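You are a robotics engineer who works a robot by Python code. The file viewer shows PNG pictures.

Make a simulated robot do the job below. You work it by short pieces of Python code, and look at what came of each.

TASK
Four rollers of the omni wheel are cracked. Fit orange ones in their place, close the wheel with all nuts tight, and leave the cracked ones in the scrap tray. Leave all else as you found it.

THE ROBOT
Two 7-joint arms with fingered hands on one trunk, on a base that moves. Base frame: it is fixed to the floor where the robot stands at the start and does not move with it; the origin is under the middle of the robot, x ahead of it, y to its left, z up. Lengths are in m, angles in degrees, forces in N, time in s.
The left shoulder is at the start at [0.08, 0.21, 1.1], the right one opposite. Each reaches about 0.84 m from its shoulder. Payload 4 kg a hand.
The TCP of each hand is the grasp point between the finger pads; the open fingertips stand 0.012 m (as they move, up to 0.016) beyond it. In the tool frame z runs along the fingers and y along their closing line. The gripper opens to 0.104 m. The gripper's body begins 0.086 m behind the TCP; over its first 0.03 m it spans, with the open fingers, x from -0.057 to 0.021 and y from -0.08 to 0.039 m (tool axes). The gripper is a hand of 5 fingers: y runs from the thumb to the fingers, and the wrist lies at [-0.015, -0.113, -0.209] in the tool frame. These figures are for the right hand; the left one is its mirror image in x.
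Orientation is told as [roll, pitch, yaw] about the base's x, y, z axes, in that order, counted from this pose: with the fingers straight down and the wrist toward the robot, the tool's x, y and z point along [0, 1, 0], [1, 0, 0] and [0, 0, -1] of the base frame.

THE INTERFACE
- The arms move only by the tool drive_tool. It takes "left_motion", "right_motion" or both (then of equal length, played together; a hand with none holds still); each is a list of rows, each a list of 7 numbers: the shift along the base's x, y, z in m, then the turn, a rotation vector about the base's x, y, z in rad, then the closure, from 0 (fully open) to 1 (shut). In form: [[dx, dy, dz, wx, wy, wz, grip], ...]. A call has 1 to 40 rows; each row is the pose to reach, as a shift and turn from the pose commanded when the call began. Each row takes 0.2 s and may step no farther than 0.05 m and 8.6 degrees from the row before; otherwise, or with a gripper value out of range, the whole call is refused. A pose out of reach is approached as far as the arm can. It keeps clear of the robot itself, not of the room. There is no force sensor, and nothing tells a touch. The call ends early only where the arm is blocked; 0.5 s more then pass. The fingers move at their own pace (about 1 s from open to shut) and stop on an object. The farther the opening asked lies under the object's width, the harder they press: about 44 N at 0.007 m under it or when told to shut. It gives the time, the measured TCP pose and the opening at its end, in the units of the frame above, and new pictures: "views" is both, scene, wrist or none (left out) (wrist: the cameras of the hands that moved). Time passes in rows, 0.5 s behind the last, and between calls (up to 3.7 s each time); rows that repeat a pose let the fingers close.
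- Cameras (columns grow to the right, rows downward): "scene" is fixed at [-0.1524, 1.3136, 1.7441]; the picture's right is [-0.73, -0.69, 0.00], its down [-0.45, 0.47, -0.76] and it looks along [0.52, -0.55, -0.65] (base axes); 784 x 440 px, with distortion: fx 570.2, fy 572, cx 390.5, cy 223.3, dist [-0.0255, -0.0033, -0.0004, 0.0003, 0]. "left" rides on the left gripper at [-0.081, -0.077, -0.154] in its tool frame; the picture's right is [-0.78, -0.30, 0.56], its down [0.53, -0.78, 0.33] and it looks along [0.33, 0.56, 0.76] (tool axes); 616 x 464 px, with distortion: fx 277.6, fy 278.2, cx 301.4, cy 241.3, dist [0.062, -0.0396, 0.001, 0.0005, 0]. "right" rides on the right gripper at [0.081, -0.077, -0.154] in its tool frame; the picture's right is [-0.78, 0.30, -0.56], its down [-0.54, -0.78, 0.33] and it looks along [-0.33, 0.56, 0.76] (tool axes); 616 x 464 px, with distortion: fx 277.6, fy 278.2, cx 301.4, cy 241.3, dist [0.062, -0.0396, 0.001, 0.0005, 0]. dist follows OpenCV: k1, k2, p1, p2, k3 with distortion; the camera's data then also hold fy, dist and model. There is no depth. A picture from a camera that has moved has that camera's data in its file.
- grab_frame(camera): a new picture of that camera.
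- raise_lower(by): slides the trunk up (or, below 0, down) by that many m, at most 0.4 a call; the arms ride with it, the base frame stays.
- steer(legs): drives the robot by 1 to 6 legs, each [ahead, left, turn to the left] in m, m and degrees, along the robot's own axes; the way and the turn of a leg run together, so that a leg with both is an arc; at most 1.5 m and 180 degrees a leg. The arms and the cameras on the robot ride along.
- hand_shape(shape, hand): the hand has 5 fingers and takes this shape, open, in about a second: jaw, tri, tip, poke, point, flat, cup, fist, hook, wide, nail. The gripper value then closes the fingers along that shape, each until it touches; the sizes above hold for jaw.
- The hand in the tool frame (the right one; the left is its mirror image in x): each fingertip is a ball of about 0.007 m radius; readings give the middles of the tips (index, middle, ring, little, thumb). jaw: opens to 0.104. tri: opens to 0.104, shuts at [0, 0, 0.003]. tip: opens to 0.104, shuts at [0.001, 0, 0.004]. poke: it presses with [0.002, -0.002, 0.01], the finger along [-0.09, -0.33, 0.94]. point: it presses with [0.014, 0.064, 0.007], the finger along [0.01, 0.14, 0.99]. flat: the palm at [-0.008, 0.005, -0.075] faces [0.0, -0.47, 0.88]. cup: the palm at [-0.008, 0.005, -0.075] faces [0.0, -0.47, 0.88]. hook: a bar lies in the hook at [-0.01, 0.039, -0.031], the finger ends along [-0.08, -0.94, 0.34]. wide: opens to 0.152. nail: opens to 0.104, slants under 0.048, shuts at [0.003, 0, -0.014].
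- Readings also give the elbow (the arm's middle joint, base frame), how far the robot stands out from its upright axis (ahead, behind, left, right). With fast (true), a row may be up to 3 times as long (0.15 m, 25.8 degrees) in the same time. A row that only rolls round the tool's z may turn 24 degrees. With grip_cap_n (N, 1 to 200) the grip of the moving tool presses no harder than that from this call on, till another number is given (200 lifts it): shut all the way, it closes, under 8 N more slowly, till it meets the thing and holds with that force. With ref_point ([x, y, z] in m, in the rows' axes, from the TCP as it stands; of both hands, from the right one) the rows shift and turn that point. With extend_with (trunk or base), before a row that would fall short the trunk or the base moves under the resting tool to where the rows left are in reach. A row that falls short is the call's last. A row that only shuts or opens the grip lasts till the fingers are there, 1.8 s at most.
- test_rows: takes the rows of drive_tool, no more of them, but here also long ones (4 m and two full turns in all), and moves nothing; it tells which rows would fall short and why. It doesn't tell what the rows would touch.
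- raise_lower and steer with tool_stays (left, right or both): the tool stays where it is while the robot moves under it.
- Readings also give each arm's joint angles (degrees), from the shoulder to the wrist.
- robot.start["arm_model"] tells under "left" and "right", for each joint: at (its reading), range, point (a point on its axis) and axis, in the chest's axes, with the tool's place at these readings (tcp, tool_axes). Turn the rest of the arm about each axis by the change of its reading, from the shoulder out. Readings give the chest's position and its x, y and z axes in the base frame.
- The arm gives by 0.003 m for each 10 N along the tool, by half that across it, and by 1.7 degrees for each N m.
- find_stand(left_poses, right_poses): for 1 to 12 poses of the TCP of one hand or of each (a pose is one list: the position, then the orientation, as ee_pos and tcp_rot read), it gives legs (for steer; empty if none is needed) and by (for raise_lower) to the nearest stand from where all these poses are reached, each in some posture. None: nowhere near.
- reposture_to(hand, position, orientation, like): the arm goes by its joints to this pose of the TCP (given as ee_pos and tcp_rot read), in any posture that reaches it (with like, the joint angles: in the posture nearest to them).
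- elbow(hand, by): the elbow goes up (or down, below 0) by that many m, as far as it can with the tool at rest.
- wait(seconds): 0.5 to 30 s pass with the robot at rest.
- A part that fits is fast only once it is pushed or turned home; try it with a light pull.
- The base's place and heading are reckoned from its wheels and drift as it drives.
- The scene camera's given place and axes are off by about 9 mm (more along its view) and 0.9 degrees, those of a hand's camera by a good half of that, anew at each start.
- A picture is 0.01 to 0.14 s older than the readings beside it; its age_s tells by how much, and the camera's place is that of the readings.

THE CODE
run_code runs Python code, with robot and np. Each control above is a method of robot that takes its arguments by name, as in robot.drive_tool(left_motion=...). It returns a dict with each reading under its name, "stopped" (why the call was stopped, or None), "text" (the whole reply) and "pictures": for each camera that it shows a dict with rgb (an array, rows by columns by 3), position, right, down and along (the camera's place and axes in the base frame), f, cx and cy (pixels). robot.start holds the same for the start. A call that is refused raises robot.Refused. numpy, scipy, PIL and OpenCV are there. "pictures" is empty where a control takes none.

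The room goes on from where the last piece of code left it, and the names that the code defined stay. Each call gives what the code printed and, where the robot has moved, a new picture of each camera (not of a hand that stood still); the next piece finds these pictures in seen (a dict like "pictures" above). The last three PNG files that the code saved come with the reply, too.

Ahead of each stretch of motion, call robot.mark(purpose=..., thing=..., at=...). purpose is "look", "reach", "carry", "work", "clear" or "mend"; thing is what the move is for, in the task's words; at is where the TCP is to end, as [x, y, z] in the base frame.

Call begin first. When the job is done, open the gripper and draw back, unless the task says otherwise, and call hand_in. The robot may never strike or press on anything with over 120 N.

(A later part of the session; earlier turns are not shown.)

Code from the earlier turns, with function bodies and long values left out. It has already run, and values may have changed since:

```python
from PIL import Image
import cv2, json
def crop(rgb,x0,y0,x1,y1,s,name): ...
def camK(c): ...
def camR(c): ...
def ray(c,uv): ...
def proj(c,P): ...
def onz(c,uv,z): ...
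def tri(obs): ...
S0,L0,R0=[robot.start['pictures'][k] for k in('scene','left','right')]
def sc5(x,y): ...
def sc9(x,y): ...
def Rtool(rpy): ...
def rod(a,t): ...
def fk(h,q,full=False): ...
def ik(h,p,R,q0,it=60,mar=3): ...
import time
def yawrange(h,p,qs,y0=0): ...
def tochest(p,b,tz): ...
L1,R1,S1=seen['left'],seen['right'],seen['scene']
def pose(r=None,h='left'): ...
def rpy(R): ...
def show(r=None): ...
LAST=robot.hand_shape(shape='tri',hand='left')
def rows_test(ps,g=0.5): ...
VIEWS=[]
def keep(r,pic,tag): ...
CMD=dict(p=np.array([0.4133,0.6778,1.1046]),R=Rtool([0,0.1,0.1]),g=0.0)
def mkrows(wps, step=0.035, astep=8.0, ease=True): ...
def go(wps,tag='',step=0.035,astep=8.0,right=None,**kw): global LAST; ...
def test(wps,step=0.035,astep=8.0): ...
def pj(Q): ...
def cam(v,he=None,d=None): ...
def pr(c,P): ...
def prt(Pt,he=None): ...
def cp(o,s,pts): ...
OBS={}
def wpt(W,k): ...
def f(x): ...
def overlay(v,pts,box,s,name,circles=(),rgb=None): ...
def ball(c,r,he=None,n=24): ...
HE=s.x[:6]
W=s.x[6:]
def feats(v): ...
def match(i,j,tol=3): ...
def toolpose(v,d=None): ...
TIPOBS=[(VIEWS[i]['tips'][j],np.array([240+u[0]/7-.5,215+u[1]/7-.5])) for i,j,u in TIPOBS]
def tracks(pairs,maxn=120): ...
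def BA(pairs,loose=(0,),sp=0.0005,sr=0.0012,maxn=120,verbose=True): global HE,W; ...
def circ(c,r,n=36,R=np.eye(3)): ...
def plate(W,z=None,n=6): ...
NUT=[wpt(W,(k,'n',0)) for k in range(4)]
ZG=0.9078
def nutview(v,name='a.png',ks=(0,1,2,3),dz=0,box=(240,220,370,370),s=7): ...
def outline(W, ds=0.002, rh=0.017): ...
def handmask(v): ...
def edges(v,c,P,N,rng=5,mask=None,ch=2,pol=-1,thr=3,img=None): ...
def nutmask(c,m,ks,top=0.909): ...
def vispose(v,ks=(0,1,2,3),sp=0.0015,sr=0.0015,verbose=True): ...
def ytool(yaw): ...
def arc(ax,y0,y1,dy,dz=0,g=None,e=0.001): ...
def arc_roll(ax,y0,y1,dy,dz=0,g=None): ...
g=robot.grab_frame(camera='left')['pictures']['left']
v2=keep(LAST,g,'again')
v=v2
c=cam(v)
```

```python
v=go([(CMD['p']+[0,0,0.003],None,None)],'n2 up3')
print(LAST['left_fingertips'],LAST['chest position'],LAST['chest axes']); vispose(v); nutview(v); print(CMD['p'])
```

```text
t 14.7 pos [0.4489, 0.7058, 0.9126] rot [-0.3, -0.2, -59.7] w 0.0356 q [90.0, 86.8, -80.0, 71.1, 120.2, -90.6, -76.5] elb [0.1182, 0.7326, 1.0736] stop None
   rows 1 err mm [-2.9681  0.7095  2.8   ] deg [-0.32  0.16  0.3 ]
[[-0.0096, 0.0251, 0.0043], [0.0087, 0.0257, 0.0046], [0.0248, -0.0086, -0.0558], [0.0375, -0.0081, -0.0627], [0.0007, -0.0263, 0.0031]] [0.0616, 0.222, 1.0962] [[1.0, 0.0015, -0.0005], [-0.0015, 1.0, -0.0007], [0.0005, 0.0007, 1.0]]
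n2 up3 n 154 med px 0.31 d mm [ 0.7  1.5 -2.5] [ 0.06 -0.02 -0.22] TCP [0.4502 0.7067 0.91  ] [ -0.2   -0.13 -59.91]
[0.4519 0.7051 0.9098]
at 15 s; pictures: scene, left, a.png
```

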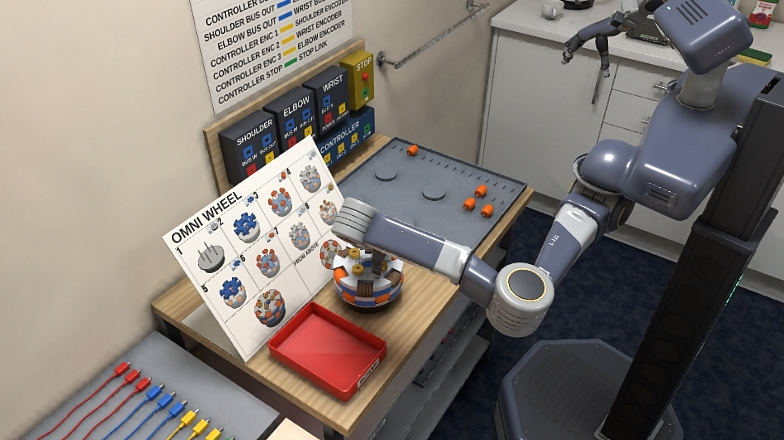

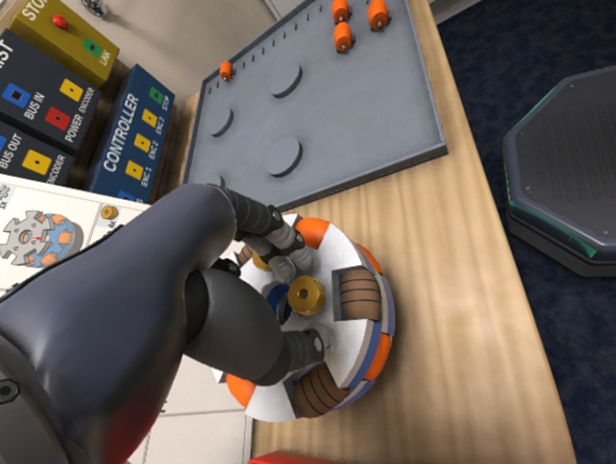

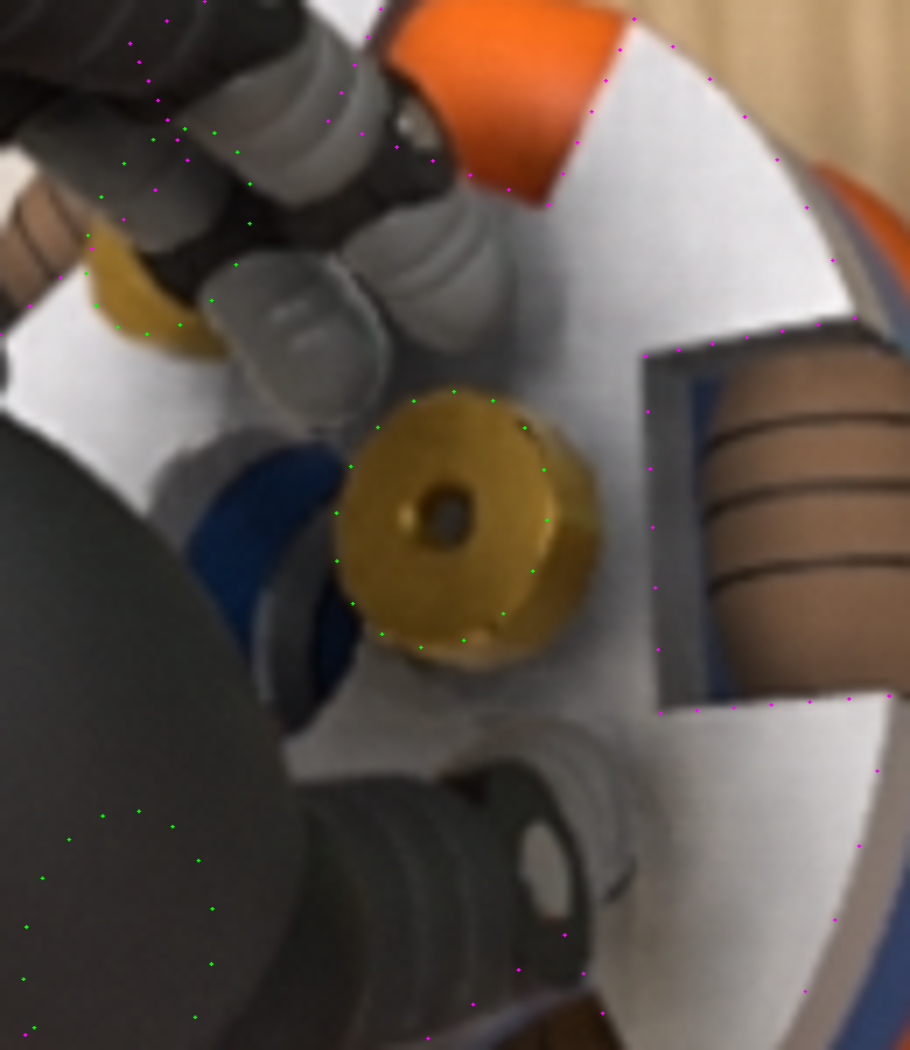

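```python
def tipsrel(v,k):
    p,R=toolpose(v); n=R.T@(NUT[k]-p); t=v['tips'][[0,1,4]]
    print('nut in tool',(n*1000).round(1),'tips',(t*1000).round(1).tolist(),'radial',(np.linalg.norm(t[:,:2]-n[:2],axis=1)*1000).round(1))
def tipview(v,k,name='a.png',dz=0):
    c=cam(v);overlay(v,[ball(v['tips'][0],0.007),ball(v['tips'][1],0.007),ball(v['tips'][4],0.007),pr(c,circ(NUT[k]+[0,0,dz],0.012))],(245,235,355,355),8,name,rgb=np.clip((v['rgb']/255.)**0.7*255,0,255))
v=go([(CMD['p']+[0.0008,-0.0008,-0.0025],None,None),(None,None,None),(None,None,1.0)],'n2 close10',grip_cap_n=10)
vispose(v); tipsrel(v,2); tipview(v,2); print(CMD['p'])
```

```text
t 16.3 pos [0.4522, 0.7021, 0.9112] rot [-0.3, -0.3, -59.9] w 0.0191 q [89.7, 86.5, -80.1, 71.3, 120.1, -90.3, -76.4] elb [0.1173, 0.7318, 1.0742] stop None
   rows 3 err mm [-0.4681 -2.1905  3.9   ] deg [-0.41  0.11  0.1 ]
n2 close10 n 186 med px 0.36 d mm [ 0.8 -0.6 -1.7] [ 0.07 -0.02 -0.26] TCP [0.4534 0.702  0.9088] [ -0.24  -0.24 -60.23]
nut in tool [-0.3 -3.5 -0. ] tips [[-9.1, 13.0, 5.3], [8.1, 13.0, 4.1], [0.4, -22.8, 2.2]] radial [18.7 18.5 19.3]
[0.4527 0.7043 0.9073]
at 16 s; pictures: scene, left, a.png
```

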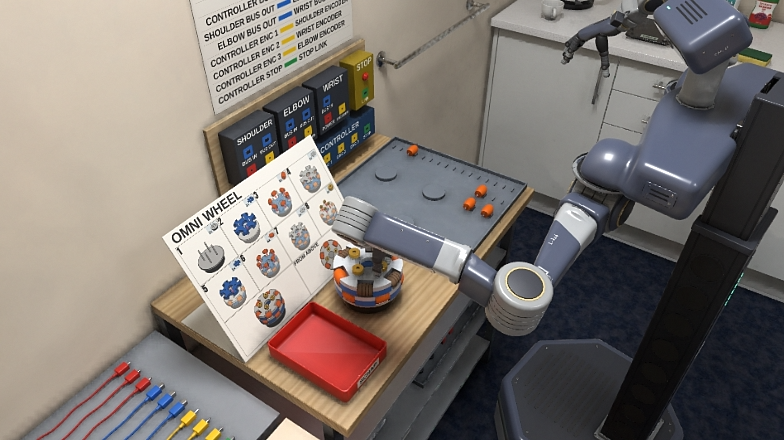

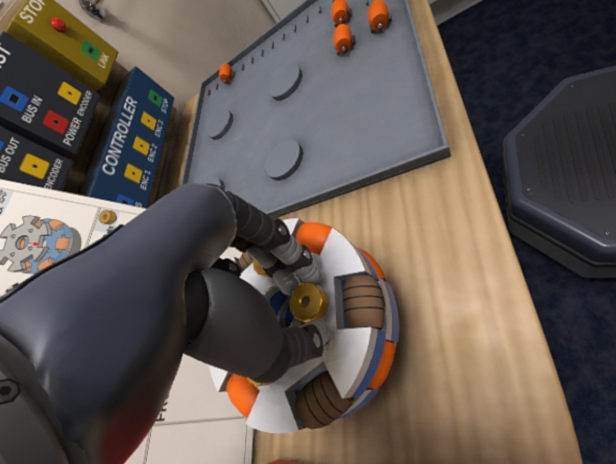

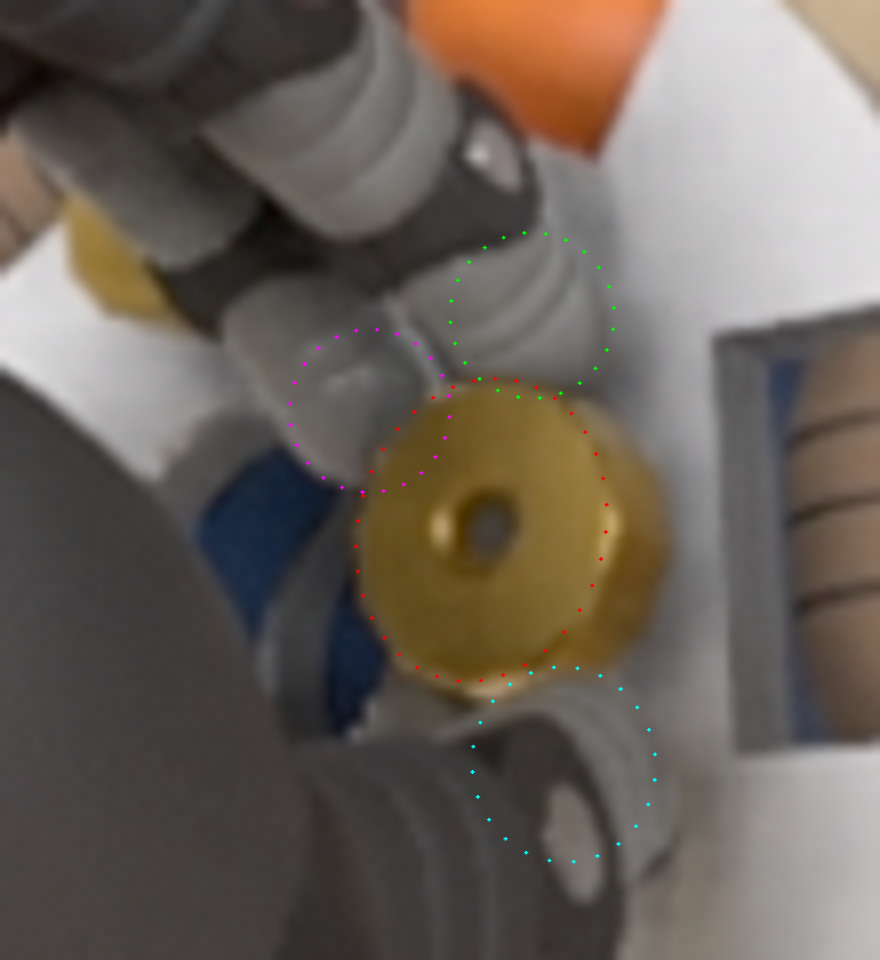

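```python
robot.mark(purpose='work',thing='unscrew first nut',at=[float(NUT[2][0]),float(NUT[2][1]),ZG])
OFF=np.array([-0.0012,0.0008,0.001])
ax=np.array([NUT[2][0]-OFF[0],NUT[2][1]-OFF[1],CMD['p'][2]])
v=go(arc(ax,-60,-30,7.5,e=-0.0035),'n2 turn')
vispose(v); tipsrel(v,2); tipview(v,2); print(CMD['p'],toolpose(v)[0]-CMD['p'])
```

```text
t 17.6 pos [0.4536, 0.7038, 0.9099] rot [0.0, 0.2, -29.6] w 0.0093 q [99.9, 86.2, -82.8, 87.2, 111.5, -70.2, -46.0] elb [0.0686, 0.7242, 1.0802] stop None
   rows 4 err mm [-1.9992  1.4256  2.6   ] deg [0.1  0.17 0.4 ]
n2 turn n 144 med px 0.34 d mm [ 1.1  0.1 -3.1] [ 0.03  0.03 -0.19] TCP [0.4546 0.7035 0.9064] [  0.03   0.23 -29.83]
nut in tool [-0.4 -3.5 -2.3] tips [[-9.0, 6.9, 4.4], [9.9, 4.6, 2.1], [3.0, -18.5, 3.0]] radial [13.5 13.1 15.4]
[0.4556 0.7024 0.9073] [-0.001   0.0012 -0.0009]
at 18 s; pictures: scene, left, a.png
```

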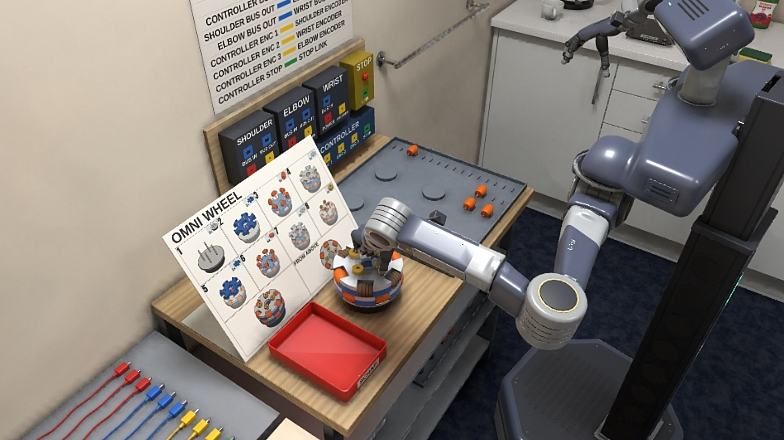

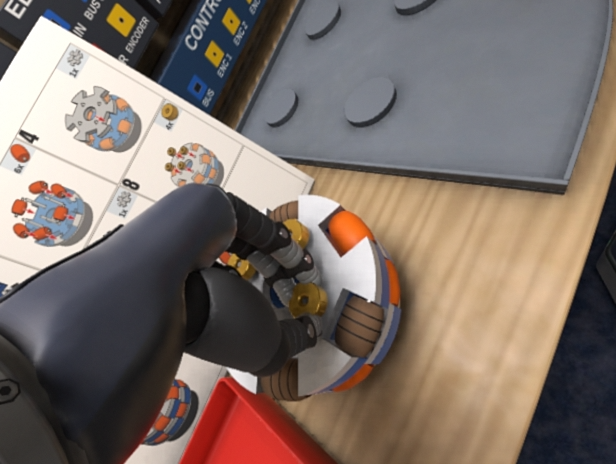

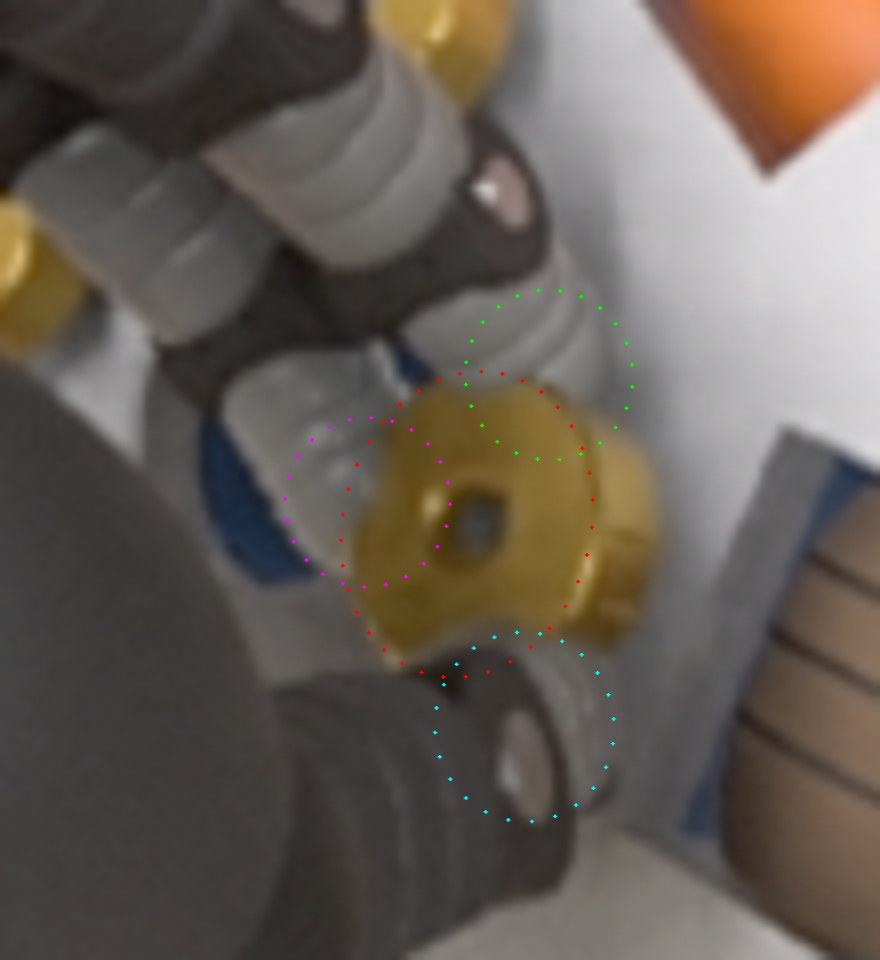

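```python
v=go(arc(ax,-30,30,10,e=-0.0025),'n2 turn2')
vispose(v); tipsrel(v,2); tipview(v,2); print(CMD['p'],toolpose(v)[0]-CMD['p'],LAST['chest position'])
crop(seen['scene']['rgb'],330,200,420,300,10,'b.png')
```

```text
t 19.3 pos [0.4515, 0.7091, 0.9089] rot [0.0, -0.3, 30.2] w 0.0023 q [103.5, 102.7, -94.3, 110.3, 74.2, -53.0, 46.2] elb [0.0488, 0.7123, 1.1656] stop None
   rows 6 err mm [-3.2332  3.7256  1.6   ] deg [ 0.15 -0.26  0.2 ]
n2 turn2 n 205 med px 0.46 d mm [ 1.  -0.4 -1.9] [ 0.02  0.03 -0.22] TCP [0.4525 0.7083 0.9083] [ 0.04 -0.3  29.96]
nut in tool [-2.4 -2.6 -0.5] tips [[-10.5, 7.3, 5.3], [9.5, 1.9, 2.7], [5.2, -15.0, 2.5]] radial [12.8 12.7 14.5]
[0.4547 0.7054 0.9073] [-0.0023  0.0029  0.001 ] [0.0609, 0.223, 1.0993]
at 19 s; pictures: scene, left, a.png, b.png
```

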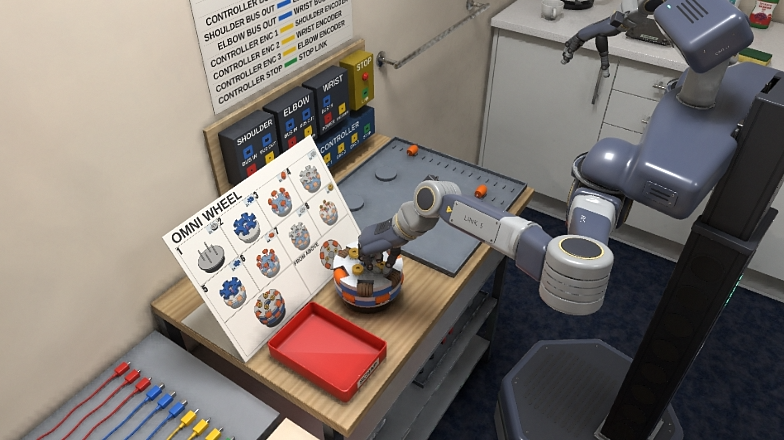

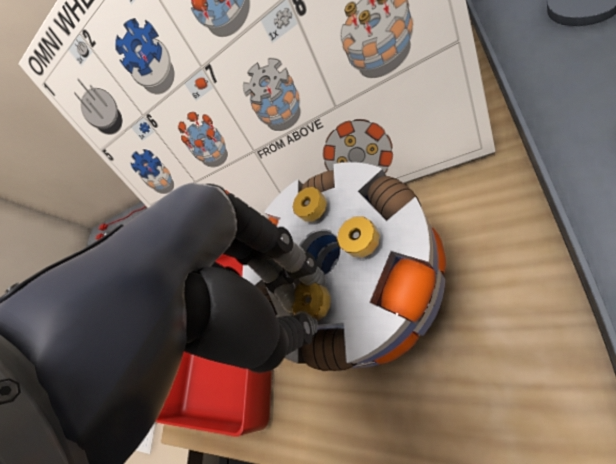

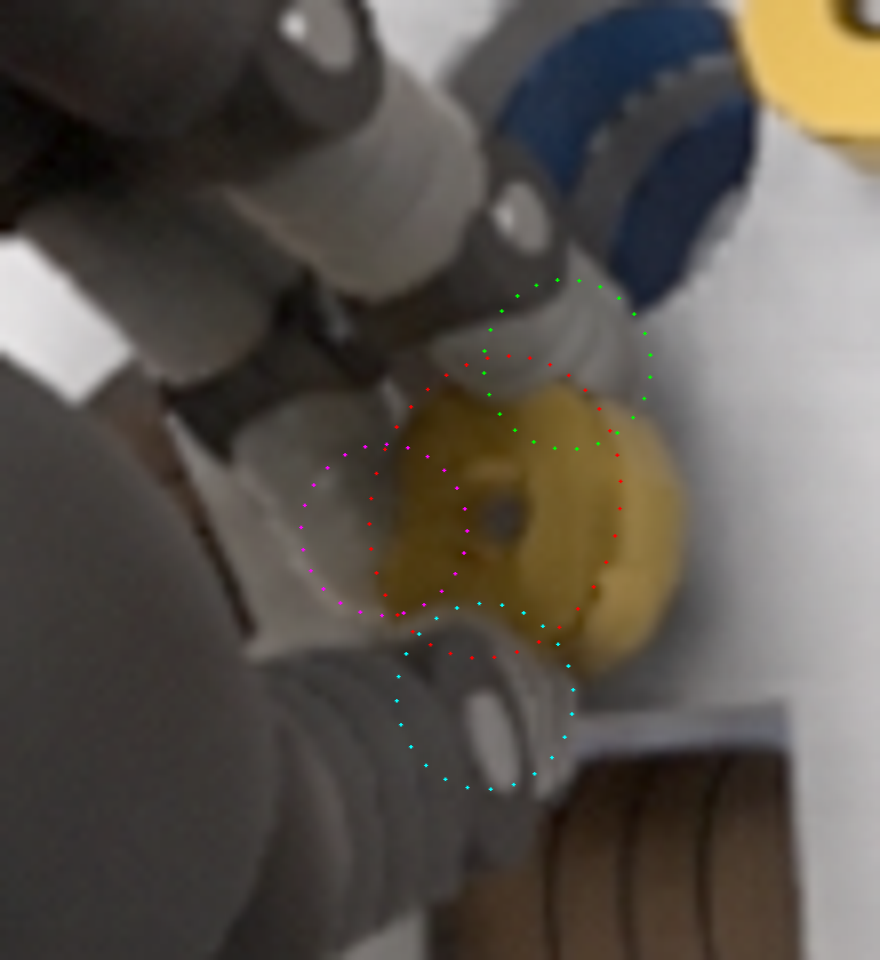

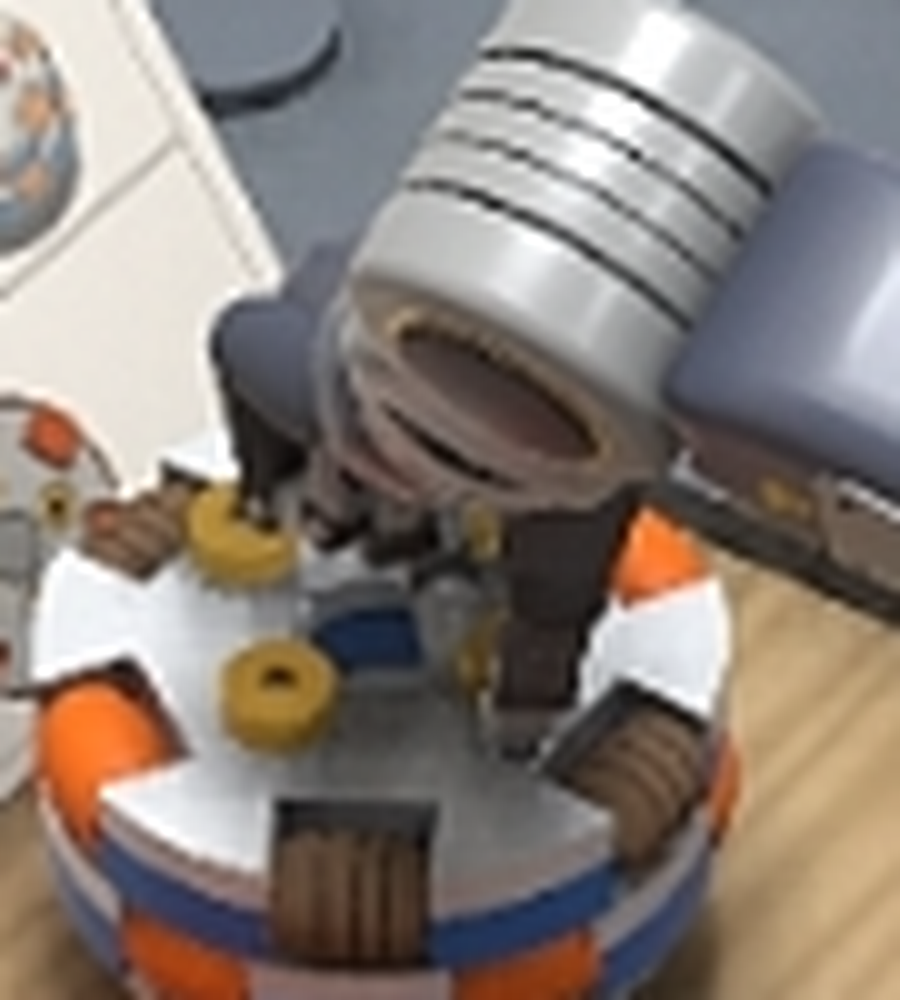

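```python
def avg(camname='left',n=6):
    return np.mean([robot.grab_frame(camera=camname)['pictures'][camname]['rgb'].astype(float) for _ in range(n)],0)
A=avg(); VIEWS[-1]['rgb']=A.round().astype(np.uint8)
def rect(v,c0,half,z,res=300,gam=0.8):
    c=cam(v);g=np.linspace(-half,half,res);X,Y=np.meshgrid(-g,-g,indexing='ij')
    u=pr(c,np.c_[c0[0]+X.ravel(),c0[1]+Y.ravel(),np.full(X.size,z)]).astype(np.float32)
    im=cv2.remap(np.asarray(v['rgb'],np.float32),u[:,0].reshape(res,res),u[:,1].reshape(res,res),cv2.INTER_CUBIC)
    return np.clip((np.clip(im,0,255)/255)**gam*255,0,255).astype(np.uint8)   # up=+x, left=+y
def sheet(ims,cols,name):
    ims=list(ims)
    while len(ims)%cols: ims.append(np.zeros_like(ims[0]))
    Image.fromarray(np.vstack([np.hstack(ims[i:i+cols]) for i in range(0,len(ims),cols)])).save(name)
print([(i,v['tag']) for i,v in enumerate(VIEWS)])
sheet([rect(VIEWS[i],NUT[2],0.02,0.9088) for i in(2,3,4,5,7,8,10,11,12,13)]+[rect(VIEWS[13],NUT[3],0.02,0.9088),rect(VIEWS[13],NUT[0],0.02,0.9088)],4,'a.png')
crop(A,280,170,400,270,9,'b.png')
crop(A,300,0,460,130,7,'c.png')
```

```text
[(0, 'start'), (1, 'drive'), (2, 'a1'), (3, 'a2'), (4, 'a3'), (5, 'n2 open'), (6, 'n2 open again'), (7, 'n2 30'), (8, 'n2 reopen'), (9, 'again'), (10, 'n2 up3'), (11, 'n2 close10'), (12, 'n2 turn'), (13, 'n2 turn2')]
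at 19 s; pictures: a.png, b.png, c.png
```

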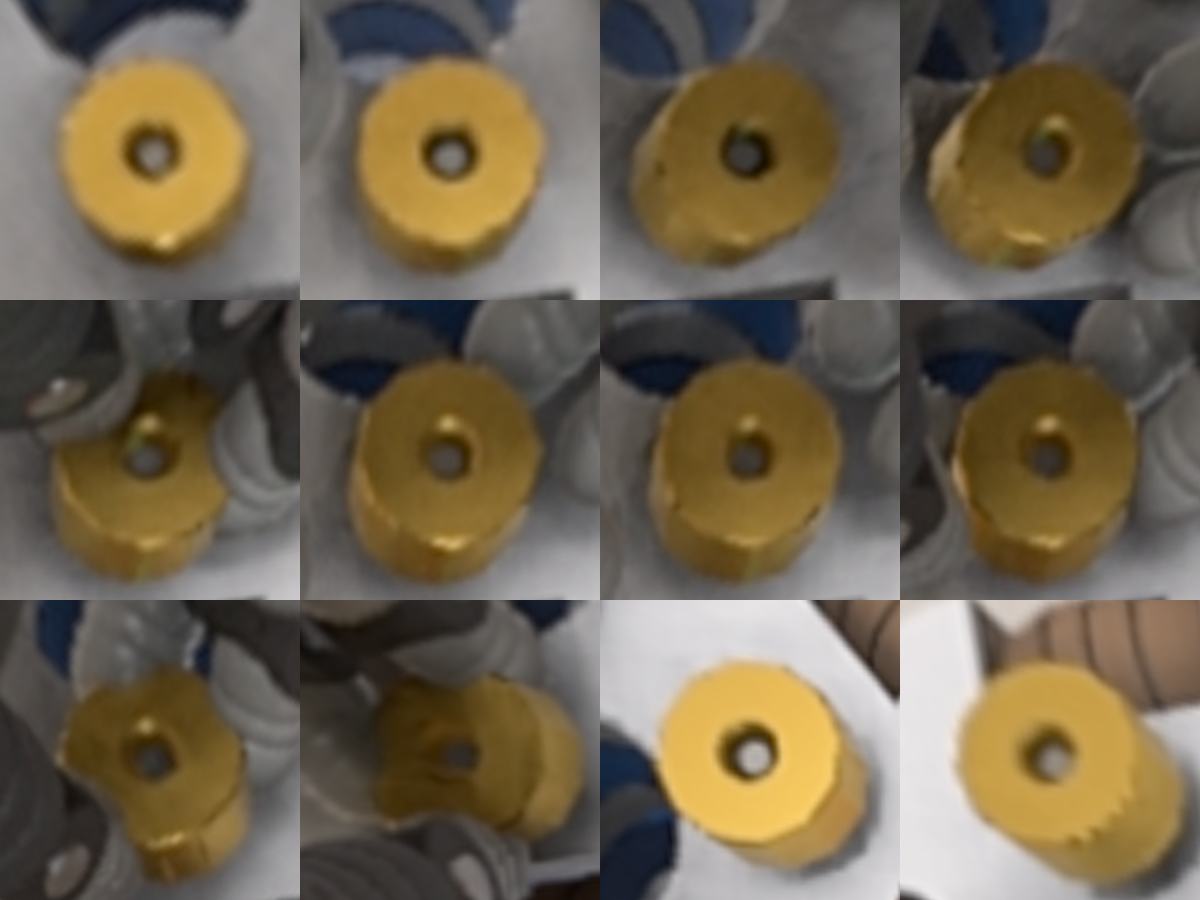

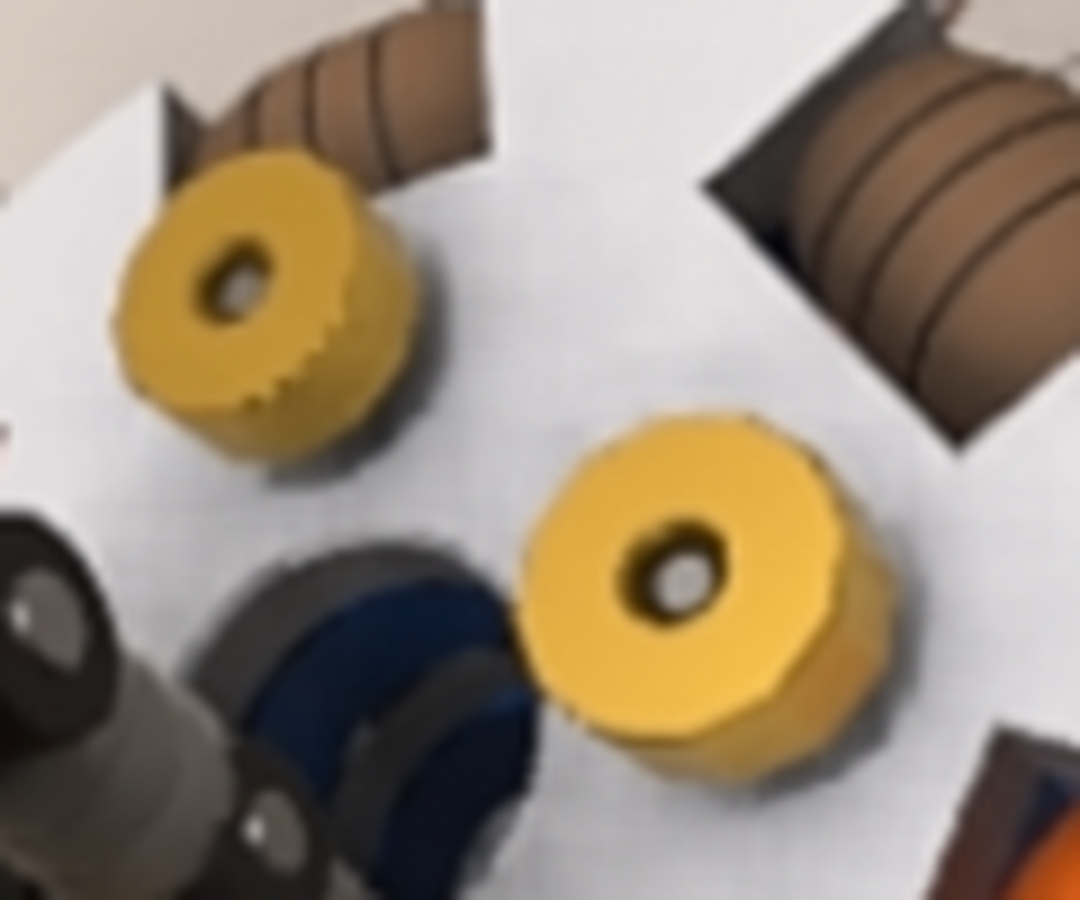

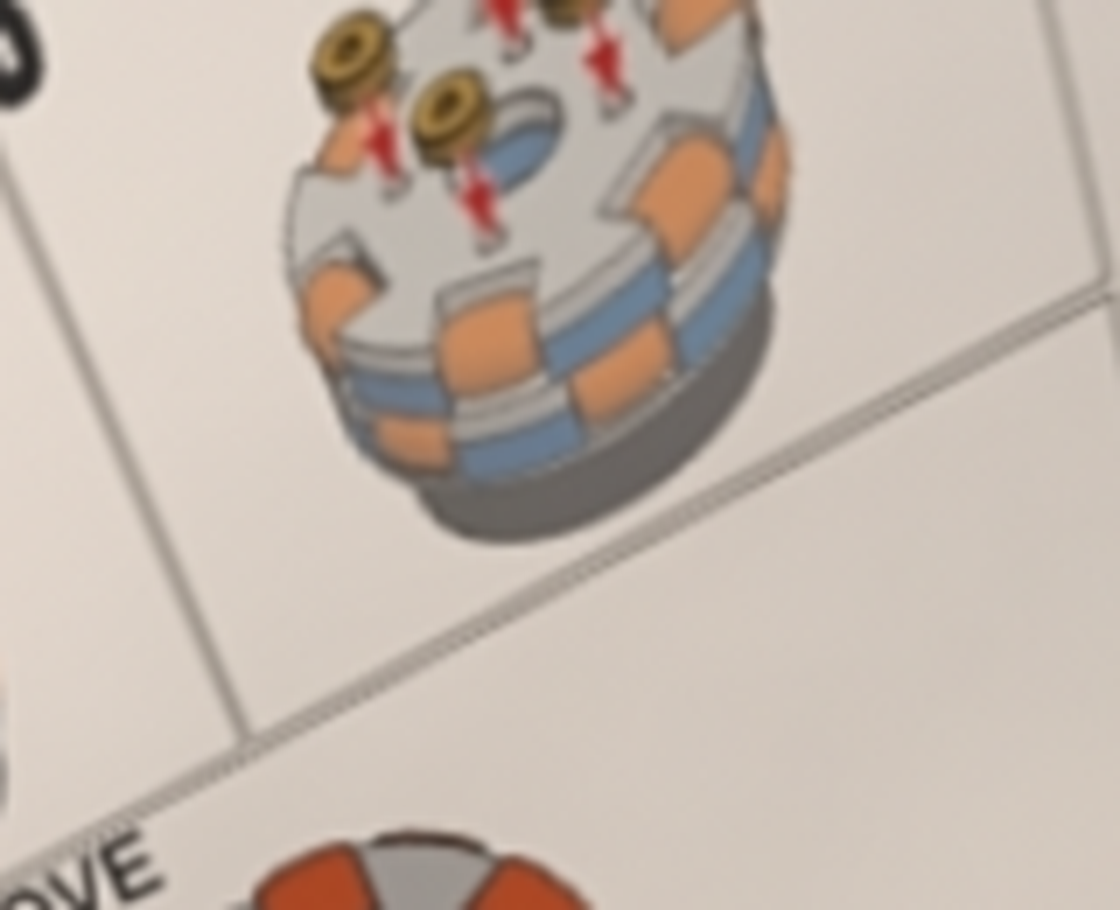

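```python
robot.mark(purpose='mend',thing='grip first nut anew',at=[float(NUT[2][0]),float(NUT[2][1]),ZG])
v=go([(None,None,0.68),(ax+0.001*ytool(30),None,None)],'n2 open3')
v['rgb']=avg().round().astype(np.uint8)
vispose(v); tipsrel(v,2); tipview(v,2); print(CMD['p'],toolpose(v)[0]-CMD['p'],LAST['chest position'])
sheet([rect(v,NUT[k],0.02,0.9088,400) for k in(2,3,0)],3,'b.png')
```

```text
t 21.9 pos [0.4527, 0.703, 0.9106] rot [-0.3, -0.2, 29.8] w 0.0341 q [103.4, 102.6, -94.0, 110.7, 74.4, -53.1, 46.3] elb [0.0528, 0.7089, 1.1668] stop None
   rows 2 err mm [-0.7342 -1.6244  3.3   ] deg [-0.16 -0.32 -0.2 ]
n2 open3 n 167 med px 0.55 d mm [ 1.  -0.5 -0.4] [ 0.02 -0.01 -0.15] TCP [0.4537 0.7025 0.9102] [-0.17 -0.28 29.67]
nut in tool [ 3.2 -0.8  1.4] tips [[-9.1, 23.3, 3.8], [7.7, 22.6, 4.5], [-0.3, -24.7, 3.5]] radial [27.1 23.8 24.2]
[0.4534 0.7046 0.9073] [ 0.0002 -0.0021  0.0029] [0.0613, 0.2203, 1.0981]
at 22 s; pictures: scene, left, a.png, b.png
```

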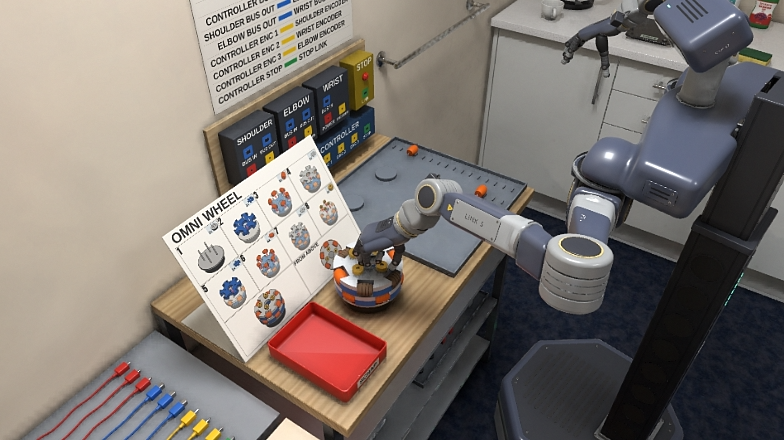

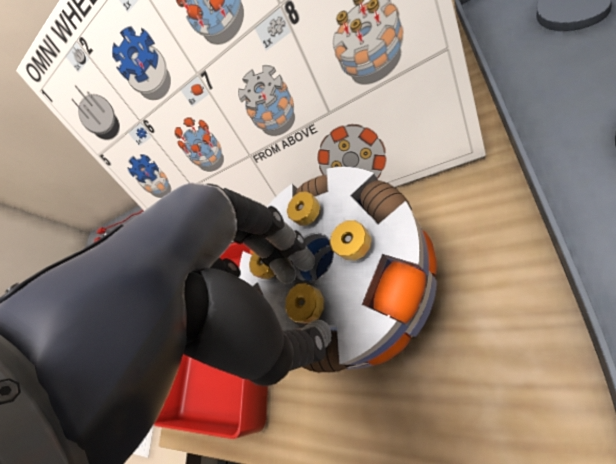

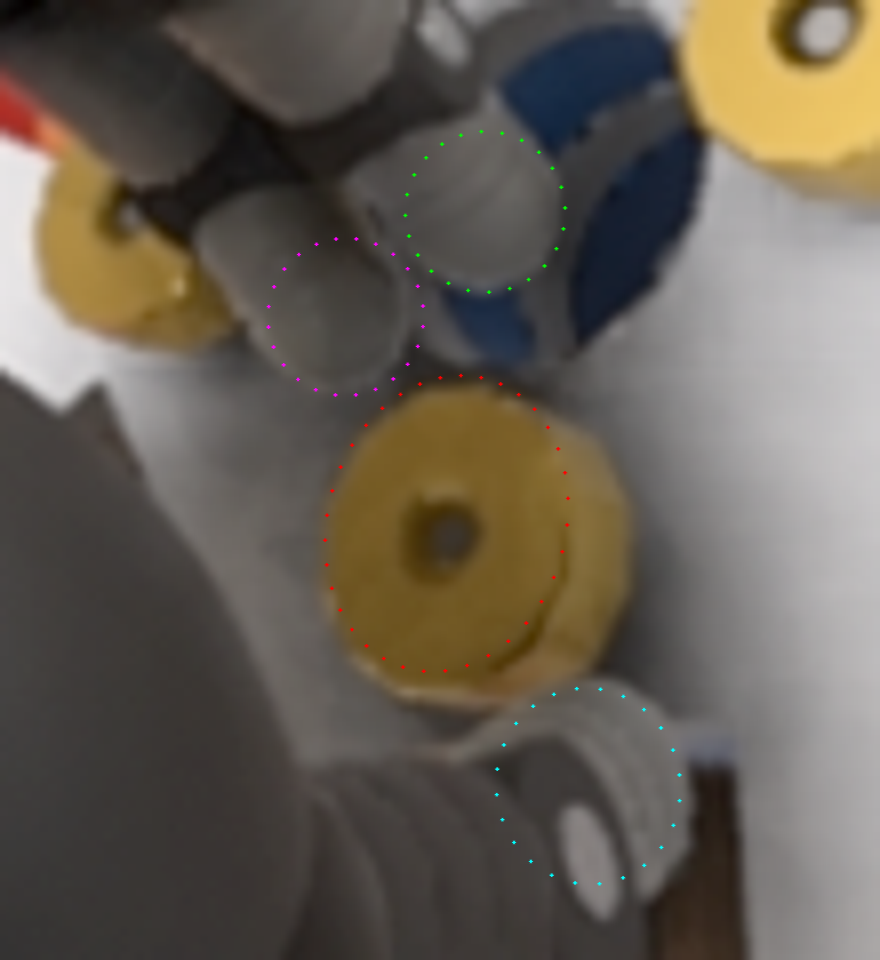

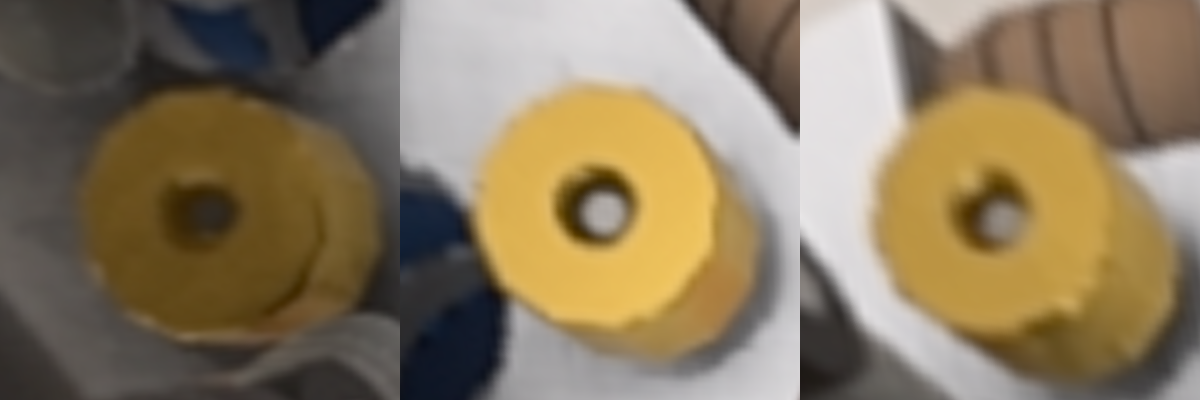

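```python
import scipy.sparse as sp_, scipy.sparse.linalg as sl
EB=np.array([0.0,0.017])  # edge bias px, centre-hole radius
def BA2(pairs,eids,loose=(0,),sp=0.0007,sr=0.0012,maxn=60,its=8,ks=(0,1,2,3)):
    global HE,W,EB,NUT
    tr=tracks(pairs,maxn); ids=sorted({a[0] for g in tr for a in g}|set(OBS)|set(eids)); ix={i:k for k,i in enumerate(ids)}
    cs={i:cam(VIEWS[i]) for i in ids}
    P0=np.array([tri([(cs[i],VIEWS[i]['kp'][k]) for i,k in g])[0] for g in tr])
    good=[t for t,g in enumerate(tr) if np.linalg.norm(P0[t]-[0.5,0.7,0.9])<2.5 and all((P0[t]-cs[i]['position'])@cs[i]['along']>0.1 for i,k in g) and np.linalg.norm((P0[t]-W[:3])[:2])>0.1]
    tr=[tr[t] for t in good];P0=P0[good]
    ob={i:([t for t,g in enumerate(tr) for a in g if a[0]==i],np.array([VIEWS[i]['kp'][a[1]] for g in tr for a in g if a[0]==i]).reshape(-1,2)) for i in ids}
    P,N=outline(W,rh=EB[1]);E={}
    for i in eids:
        v=VIEWS[i];E[i]=edges(v,cs[i],P,N,2.5,nutmask(cs[i],handmask(v),v.get('ks',ks)))
    G=18;o1=G+6*len(ids)
    def vres(x,i,PW=None):
        he=x[:6];W_=x[6:16];d=x[G+6*ix[i]:G+6*ix[i]+6];k=6 if i in loose else 1;c=cam(VIEWS[i],he,d)
        r=[d[:3]/sp/k,d[3:]/sr/(2 if i in loose else 1)]
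        if i in OBS: 
            kk=[a for a in OBS[i] if a[1]=='n'];r.append((pr(c,np.array([wpt(W_,a) for a in kk]))-np.array([OBS[i][a] for a in kk])).ravel()/0.35)
        if i in E:
            ok,e,n=E[i];PW=outline(W_,rh=x[17])[0] if PW is None else PW;r.append((np.sum((pr(c,PW[ok])-e[ok])*n[ok],1)+x[16])/0.6)
        if len(ob[i][0]): r.append((pr(c,x[o1:].reshape(-1,3)[ob[i][0]])-ob[i][1]).ravel()/0.3)
        return np.concatenate(r)
    def gres(x): return np.concatenate([x[:3]/0.004,x[3:6]/0.008,[x[16]/0.3,(x[14]-x[9])/0.002]]+[(prt(t,x[:6])[0]-u)/1.8 for t,u in TIPOBS])
    def res(x):
        PW=outline(x[6:16],rh=x[17])[0];return np.concatenate([gres(x)]+[vres(x,i,PW) for i in ids])
    x=np.r_[HE,W,EB,np.concatenate([VIEWS[i].get('d',np.zeros(6)) for i in ids]),P0.ravel()]
    st={};n0=len(gres(x));rowsP=[];rob=np.zeros(len(res(x)),bool)
    for i in ids:
        L=len(vres(x,i));st[i]=(n0,n0+L);rob[n0+6:n0+L]=True;m=n0+L-2*len(ob[i][0])
        for t in ob[i][0]: rowsP+=[(m,t),(m+1,t)];m+=2
        n0+=L
    rowsP=np.array(rowsP)
    for it in range(its):
        r0=res(x);J1=np.zeros((len(r0),o1));PW=outline(x[6:16],rh=x[17])[0]
        for k in range(o1):
            xx=x.copy();xx[k]+=1e-6
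            if k<G: J1[:,k]=(res(xx)-r0)/1e-6
            else: i=ids[(k-G)//6];a,b=st[i];J1[a:b,k]=(vres(xx,i,PW)-r0[a:b])/1e-6
        I,Jc,V=[],[],[]
        for a in range(3):
            xx=x.copy();xx[o1+a::3]+=1e-6;dr=(res(xx)-r0)/1e-6;I+=list(rowsP[:,0]);Jc+=list(rowsP[:,1]*3+a);V+=list(dr[rowsP[:,0]])
        J=sp_.hstack([sp_.csr_matrix(J1),sp_.csr_matrix((V,(I,Jc)),shape=(len(r0),len(x)-o1))]).tocsr()
        w=np.where(rob,1/(1+(r0/(3 if it<2 else 1.0))**2),1)
        A=(J.T@sp_.diags(w)@J+sp_.diags(np.r_[np.zeros(o1),np.full(len(x)-o1,100.)])).tocsc();lu=sl.splu(A);x=x-lu.solve(J.T@(w*r0))
    sd=np.sqrt([lu.solve(np.eye(1,len(x),k)[0])[k] for k in range(G)])
    HE=x[:6];W=x[6:16];EB=x[16:18];NUT=[wpt(W,(k,'n',0)) for k in range(4)]
    for i in ids: VIEWS[i]['d']=x[G+6*ix[i]:G+6*ix[i]+6]
    print('tracks',len(tr),'median px',np.median(abs(r0[rowsP[:,0]]))*0.3);print('HE',HE,'sd',sd[:6]);print('W',W,EB,'sd',sd[6:])
    for i in ids:
        a,b=st[i];print(i,VIEWS[i]['tag'],(VIEWS[i]['d'][:3]*1000).round(1),np.degrees(VIEWS[i]['d'][3:]).round(2),'med',np.median(abs(r0[a+6:b])).round(2),toolpose(VIEWS[i])[0])
    print('tips',[(prt(t)[0]-u).round(1) for t,u in TIPOBS]);print(NUT)
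    return tr,x[o1:].reshape(-1,3)
PAIRS=[(0,1),(1,2),(1,3),(2,3),(2,4),(3,4),(1,4),(4,5),(3,5),(5,7),(3,7),(3,8),(7,8),(8,10),(10,11),(11,12),(2,12),(7,12),(1,12),(12,13),(1,13),(13,14),(1,14),(2,13),(12,14)]
t0=time.time()
for _ in range(2): tr,PP=BA2(PAIRS,[1,2,3,4,5,7,8,10,11,12,13,14],its=6)
print(time.time()-t0)
```

```text
tracks 861 median px 0.050650621050721156
HE [ 0.0034  0.0045  0.0038  0.0016 -0.0049  0.0039] sd [0.0006 0.0005 0.001  0.0006 0.0005 0.0049]
W [0.4861 0.7101 0.8959 0.1614 0.0503 0.0729 0.0172 0.0363 0.1603 0.9103] [0.1499 0.0178] sd [0.0003 0.0003 0.0009 0.0049 0.0002 0.0002 0.0001 0.0002 0.0052 0.0009 0.054  0.0001]
0 start [ 1.  -1.2 -0.4] [ 0.07 -0.   -0.01] med 0.23 [0.3548 0.4558 1.1056]
1 drive [-0.4  0.7  0.1] [-0.05 -0.    0.07] med 0.23 [0.413  0.6784 1.1053]
2 a1 [-0.2 -0.1 -0.2] [-0.03  0.05  0.12] med 0.26 [0.4337 0.6932 1.0223]
3 a2 [-0.6 -0.1  0.5] [-0.13  0.04  0.27] med 0.23 [0.4432 0.7024 0.9661]
4 a3 [-0.9 -0.9  1. ] [0.04 0.05 0.13] med 0.28 [0.4488 0.7086 0.927 ]
5 n2 open [ 0.3  0.7 -0.1] [0.   0.05 0.14] med 0.28 [0.451  0.7057 0.9087]
7 n2 30 [ 0.3 -0.5 -0.5] [ 0.09 -0.01 -0.18] med 0.15 [0.454  0.7084 0.9111]
8 n2 reopen [ 0.9 -0.5 -0. ] [0.04 0.01 0.03] med 0.19 [0.4496 0.708  0.9091]
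10 n2 up3 [-0.2  1.3 -0.3] [-0.06 -0.03 -0.  ] med 0.21 [0.4493 0.7065 0.9122]
11 n2 close10 [-0.  -0.9  0.4] [ 0.05 -0.14 -0.06] med 0.2 [0.4525 0.7018 0.9108]
12 n2 turn [ 0.1  0.1 -0.7] [-0.01  0.02 -0.03] med 0.15 [0.4536 0.7035 0.9088]
13 n2 turn2 [ 0.1 -0.1 -0.5] [-0.02  0.07 -0.12] med 0.23 [0.4515 0.7086 0.9098]
14 n2 open3 [0.8 0.3 0.2] [ 0.11 -0.05 -0.37] med 0.21 [0.4535 0.7033 0.9108]
tips [array([ 1.7, -1.2]), array([0.4, 0.5]), array([-1.4,  1.4]), array([0.7, 1. ]), array([0.3, 0.2]), array([-1.2,  3. ])]
[array([0.522 , 0.7159, 0.9103]), array([0.4803, 0.746 , 0.9103]), array([0.4503, 0.7043, 0.9103]), array([0.4919, 0.6743, 0.9103])]
tracks 877 median px 0.049173311775305706
HE [ 0.0034  0.0045  0.0039  0.0016 -0.0049  0.004 ] sd [0.0006 0.0005 0.001  0.0006 0.0005 0.0049]
W [0.4861 0.7101 0.8959 0.1615 0.0503 0.0728 0.0172 0.0363 0.1603 0.9103] [0.1708 0.018 ] sd [0.0003 0.0003 0.0009 0.0049 0.0002 0.0002 0.0001 0.0002 0.0052 0.0009 0.0537 0.0001]
0 start [ 1.  -1.2 -0.4] [ 0.07 -0.   -0.01] med 0.23 [0.3548 0.4558 1.1056]
1 drive [-0.4  0.7  0.1] [-0.05 -0.    0.07] med 0.23 [0.413  0.6784 1.1053]
2 a1 [-0.2 -0.1 -0.2] [-0.03  0.05  0.12] med 0.27 [0.4336 0.6932 1.0223]
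3 a2 [-0.6 -0.1  0.6] [-0.13  0.04  0.28] med 0.24 [0.4432 0.7024 0.9661]
4 a3 [-0.9 -0.9  1. ] [0.05 0.05 0.14] med 0.28 [0.4488 0.7086 0.927 ]
5 n2 open [ 0.3  0.7 -0.1] [0.   0.05 0.14] med 0.3 [0.451  0.7057 0.9087]
7 n2 30 [ 0.3 -0.5 -0.5] [ 0.09 -0.01 -0.18] med 0.15 [0.454  0.7084 0.9111]
8 n2 reopen [ 0.9 -0.5  0. ] [0.05 0.02 0.04] med 0.18 [0.4496 0.708  0.9091]
10 n2 up3 [-0.3  1.3 -0.3] [-0.07 -0.03 -0.  ] med 0.21 [0.4493 0.7065 0.9122]
11 n2 close10 [-0.  -0.9  0.4] [ 0.05 -0.14 -0.06] med 0.19 [0.4525 0.7018 0.9108]
12 n2 turn [ 0.1  0.1 -0.7] [-0.01  0.02 -0.03] med 0.15 [0.4536 0.7035 0.9088]
13 n2 turn2 [ 0.1 -0.1 -0.5] [-0.02  0.07 -0.13] med 0.21 [0.4515 0.7086 0.9097]
14 n2 open3 [0.9 0.3 0.3] [ 0.12 -0.03 -0.39] med 0.19 [0.4536 0.7033 0.9108]
tips [array([ 1.7, -1.1]), array([0.3, 0.5]), array([-1.4,  1.4]), array([0.7, 1. ]), array([0.3, 0.2]), array([-1.2,  3. ])]
[array([0.522 , 0.7159, 0.9103]), array([0.4803, 0.7459, 0.9103]), array([0.4503, 0.7043, 0.9103]), array([0.4919, 0.6742, 0.9103])]
25.89538288116455
at 22 s; pictures: none, as the robot has not moved
```

```python
SA=avg('scene',8)
def shift(a,b,box):
    x0,y0,x1,y1=box
    A=cv2.cvtColor(np.asarray(a,np.float32),cv2.COLOR_RGB2GRAY);B=cv2.cvtColor(np.asarray(b,np.float32),cv2.COLOR_RGB2GRAY)
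    m=np.zeros(A.shape,np.uint8);m[y0:y1,x0:x1]=255
    M=np.array([[1,0,x0],[0,1,y0]],np.float32)
    cc,M=cv2.findTransformECC(A[y0:y1,x0:x1],B,M,cv2.MOTION_TRANSLATION,(3,100,1e-6),None,1)
    return (M[:,2]-[x0,y0]).round(2),round(cc,3)
for nm,b in dict(front=(350,282,382,304),left=(331,268,348,295),right=(385,278,404,300),base=(350,303,390,316),tray=(300,370,360,400)).items(): print(nm,shift(S0['rgb'],S1['rgb'],b),shift(S0['rgb'],SA,b))
crop(SA,320,225,420,325,10,'a.png')
```

```text
front (array([0.07, 0.09]), 0.987) (array([0.75, 0.25]), 0.86)
left (array([0.02, 0.02]), 0.998) (array([0.33, 0.1 ]), 0.98)
right (array([-0.18,  0.15]), 0.962) (array([-0.55,  0.79]), 0.728)
base (array([0.04, 0.07]), 0.972) (array([0.51, 0.31]), 0.926)
tray (array([ 0.02, -0.  ]), 0.999) (array([ 0.01, -0.01]), 0.999)
at 22 s; pictures: a.png
```

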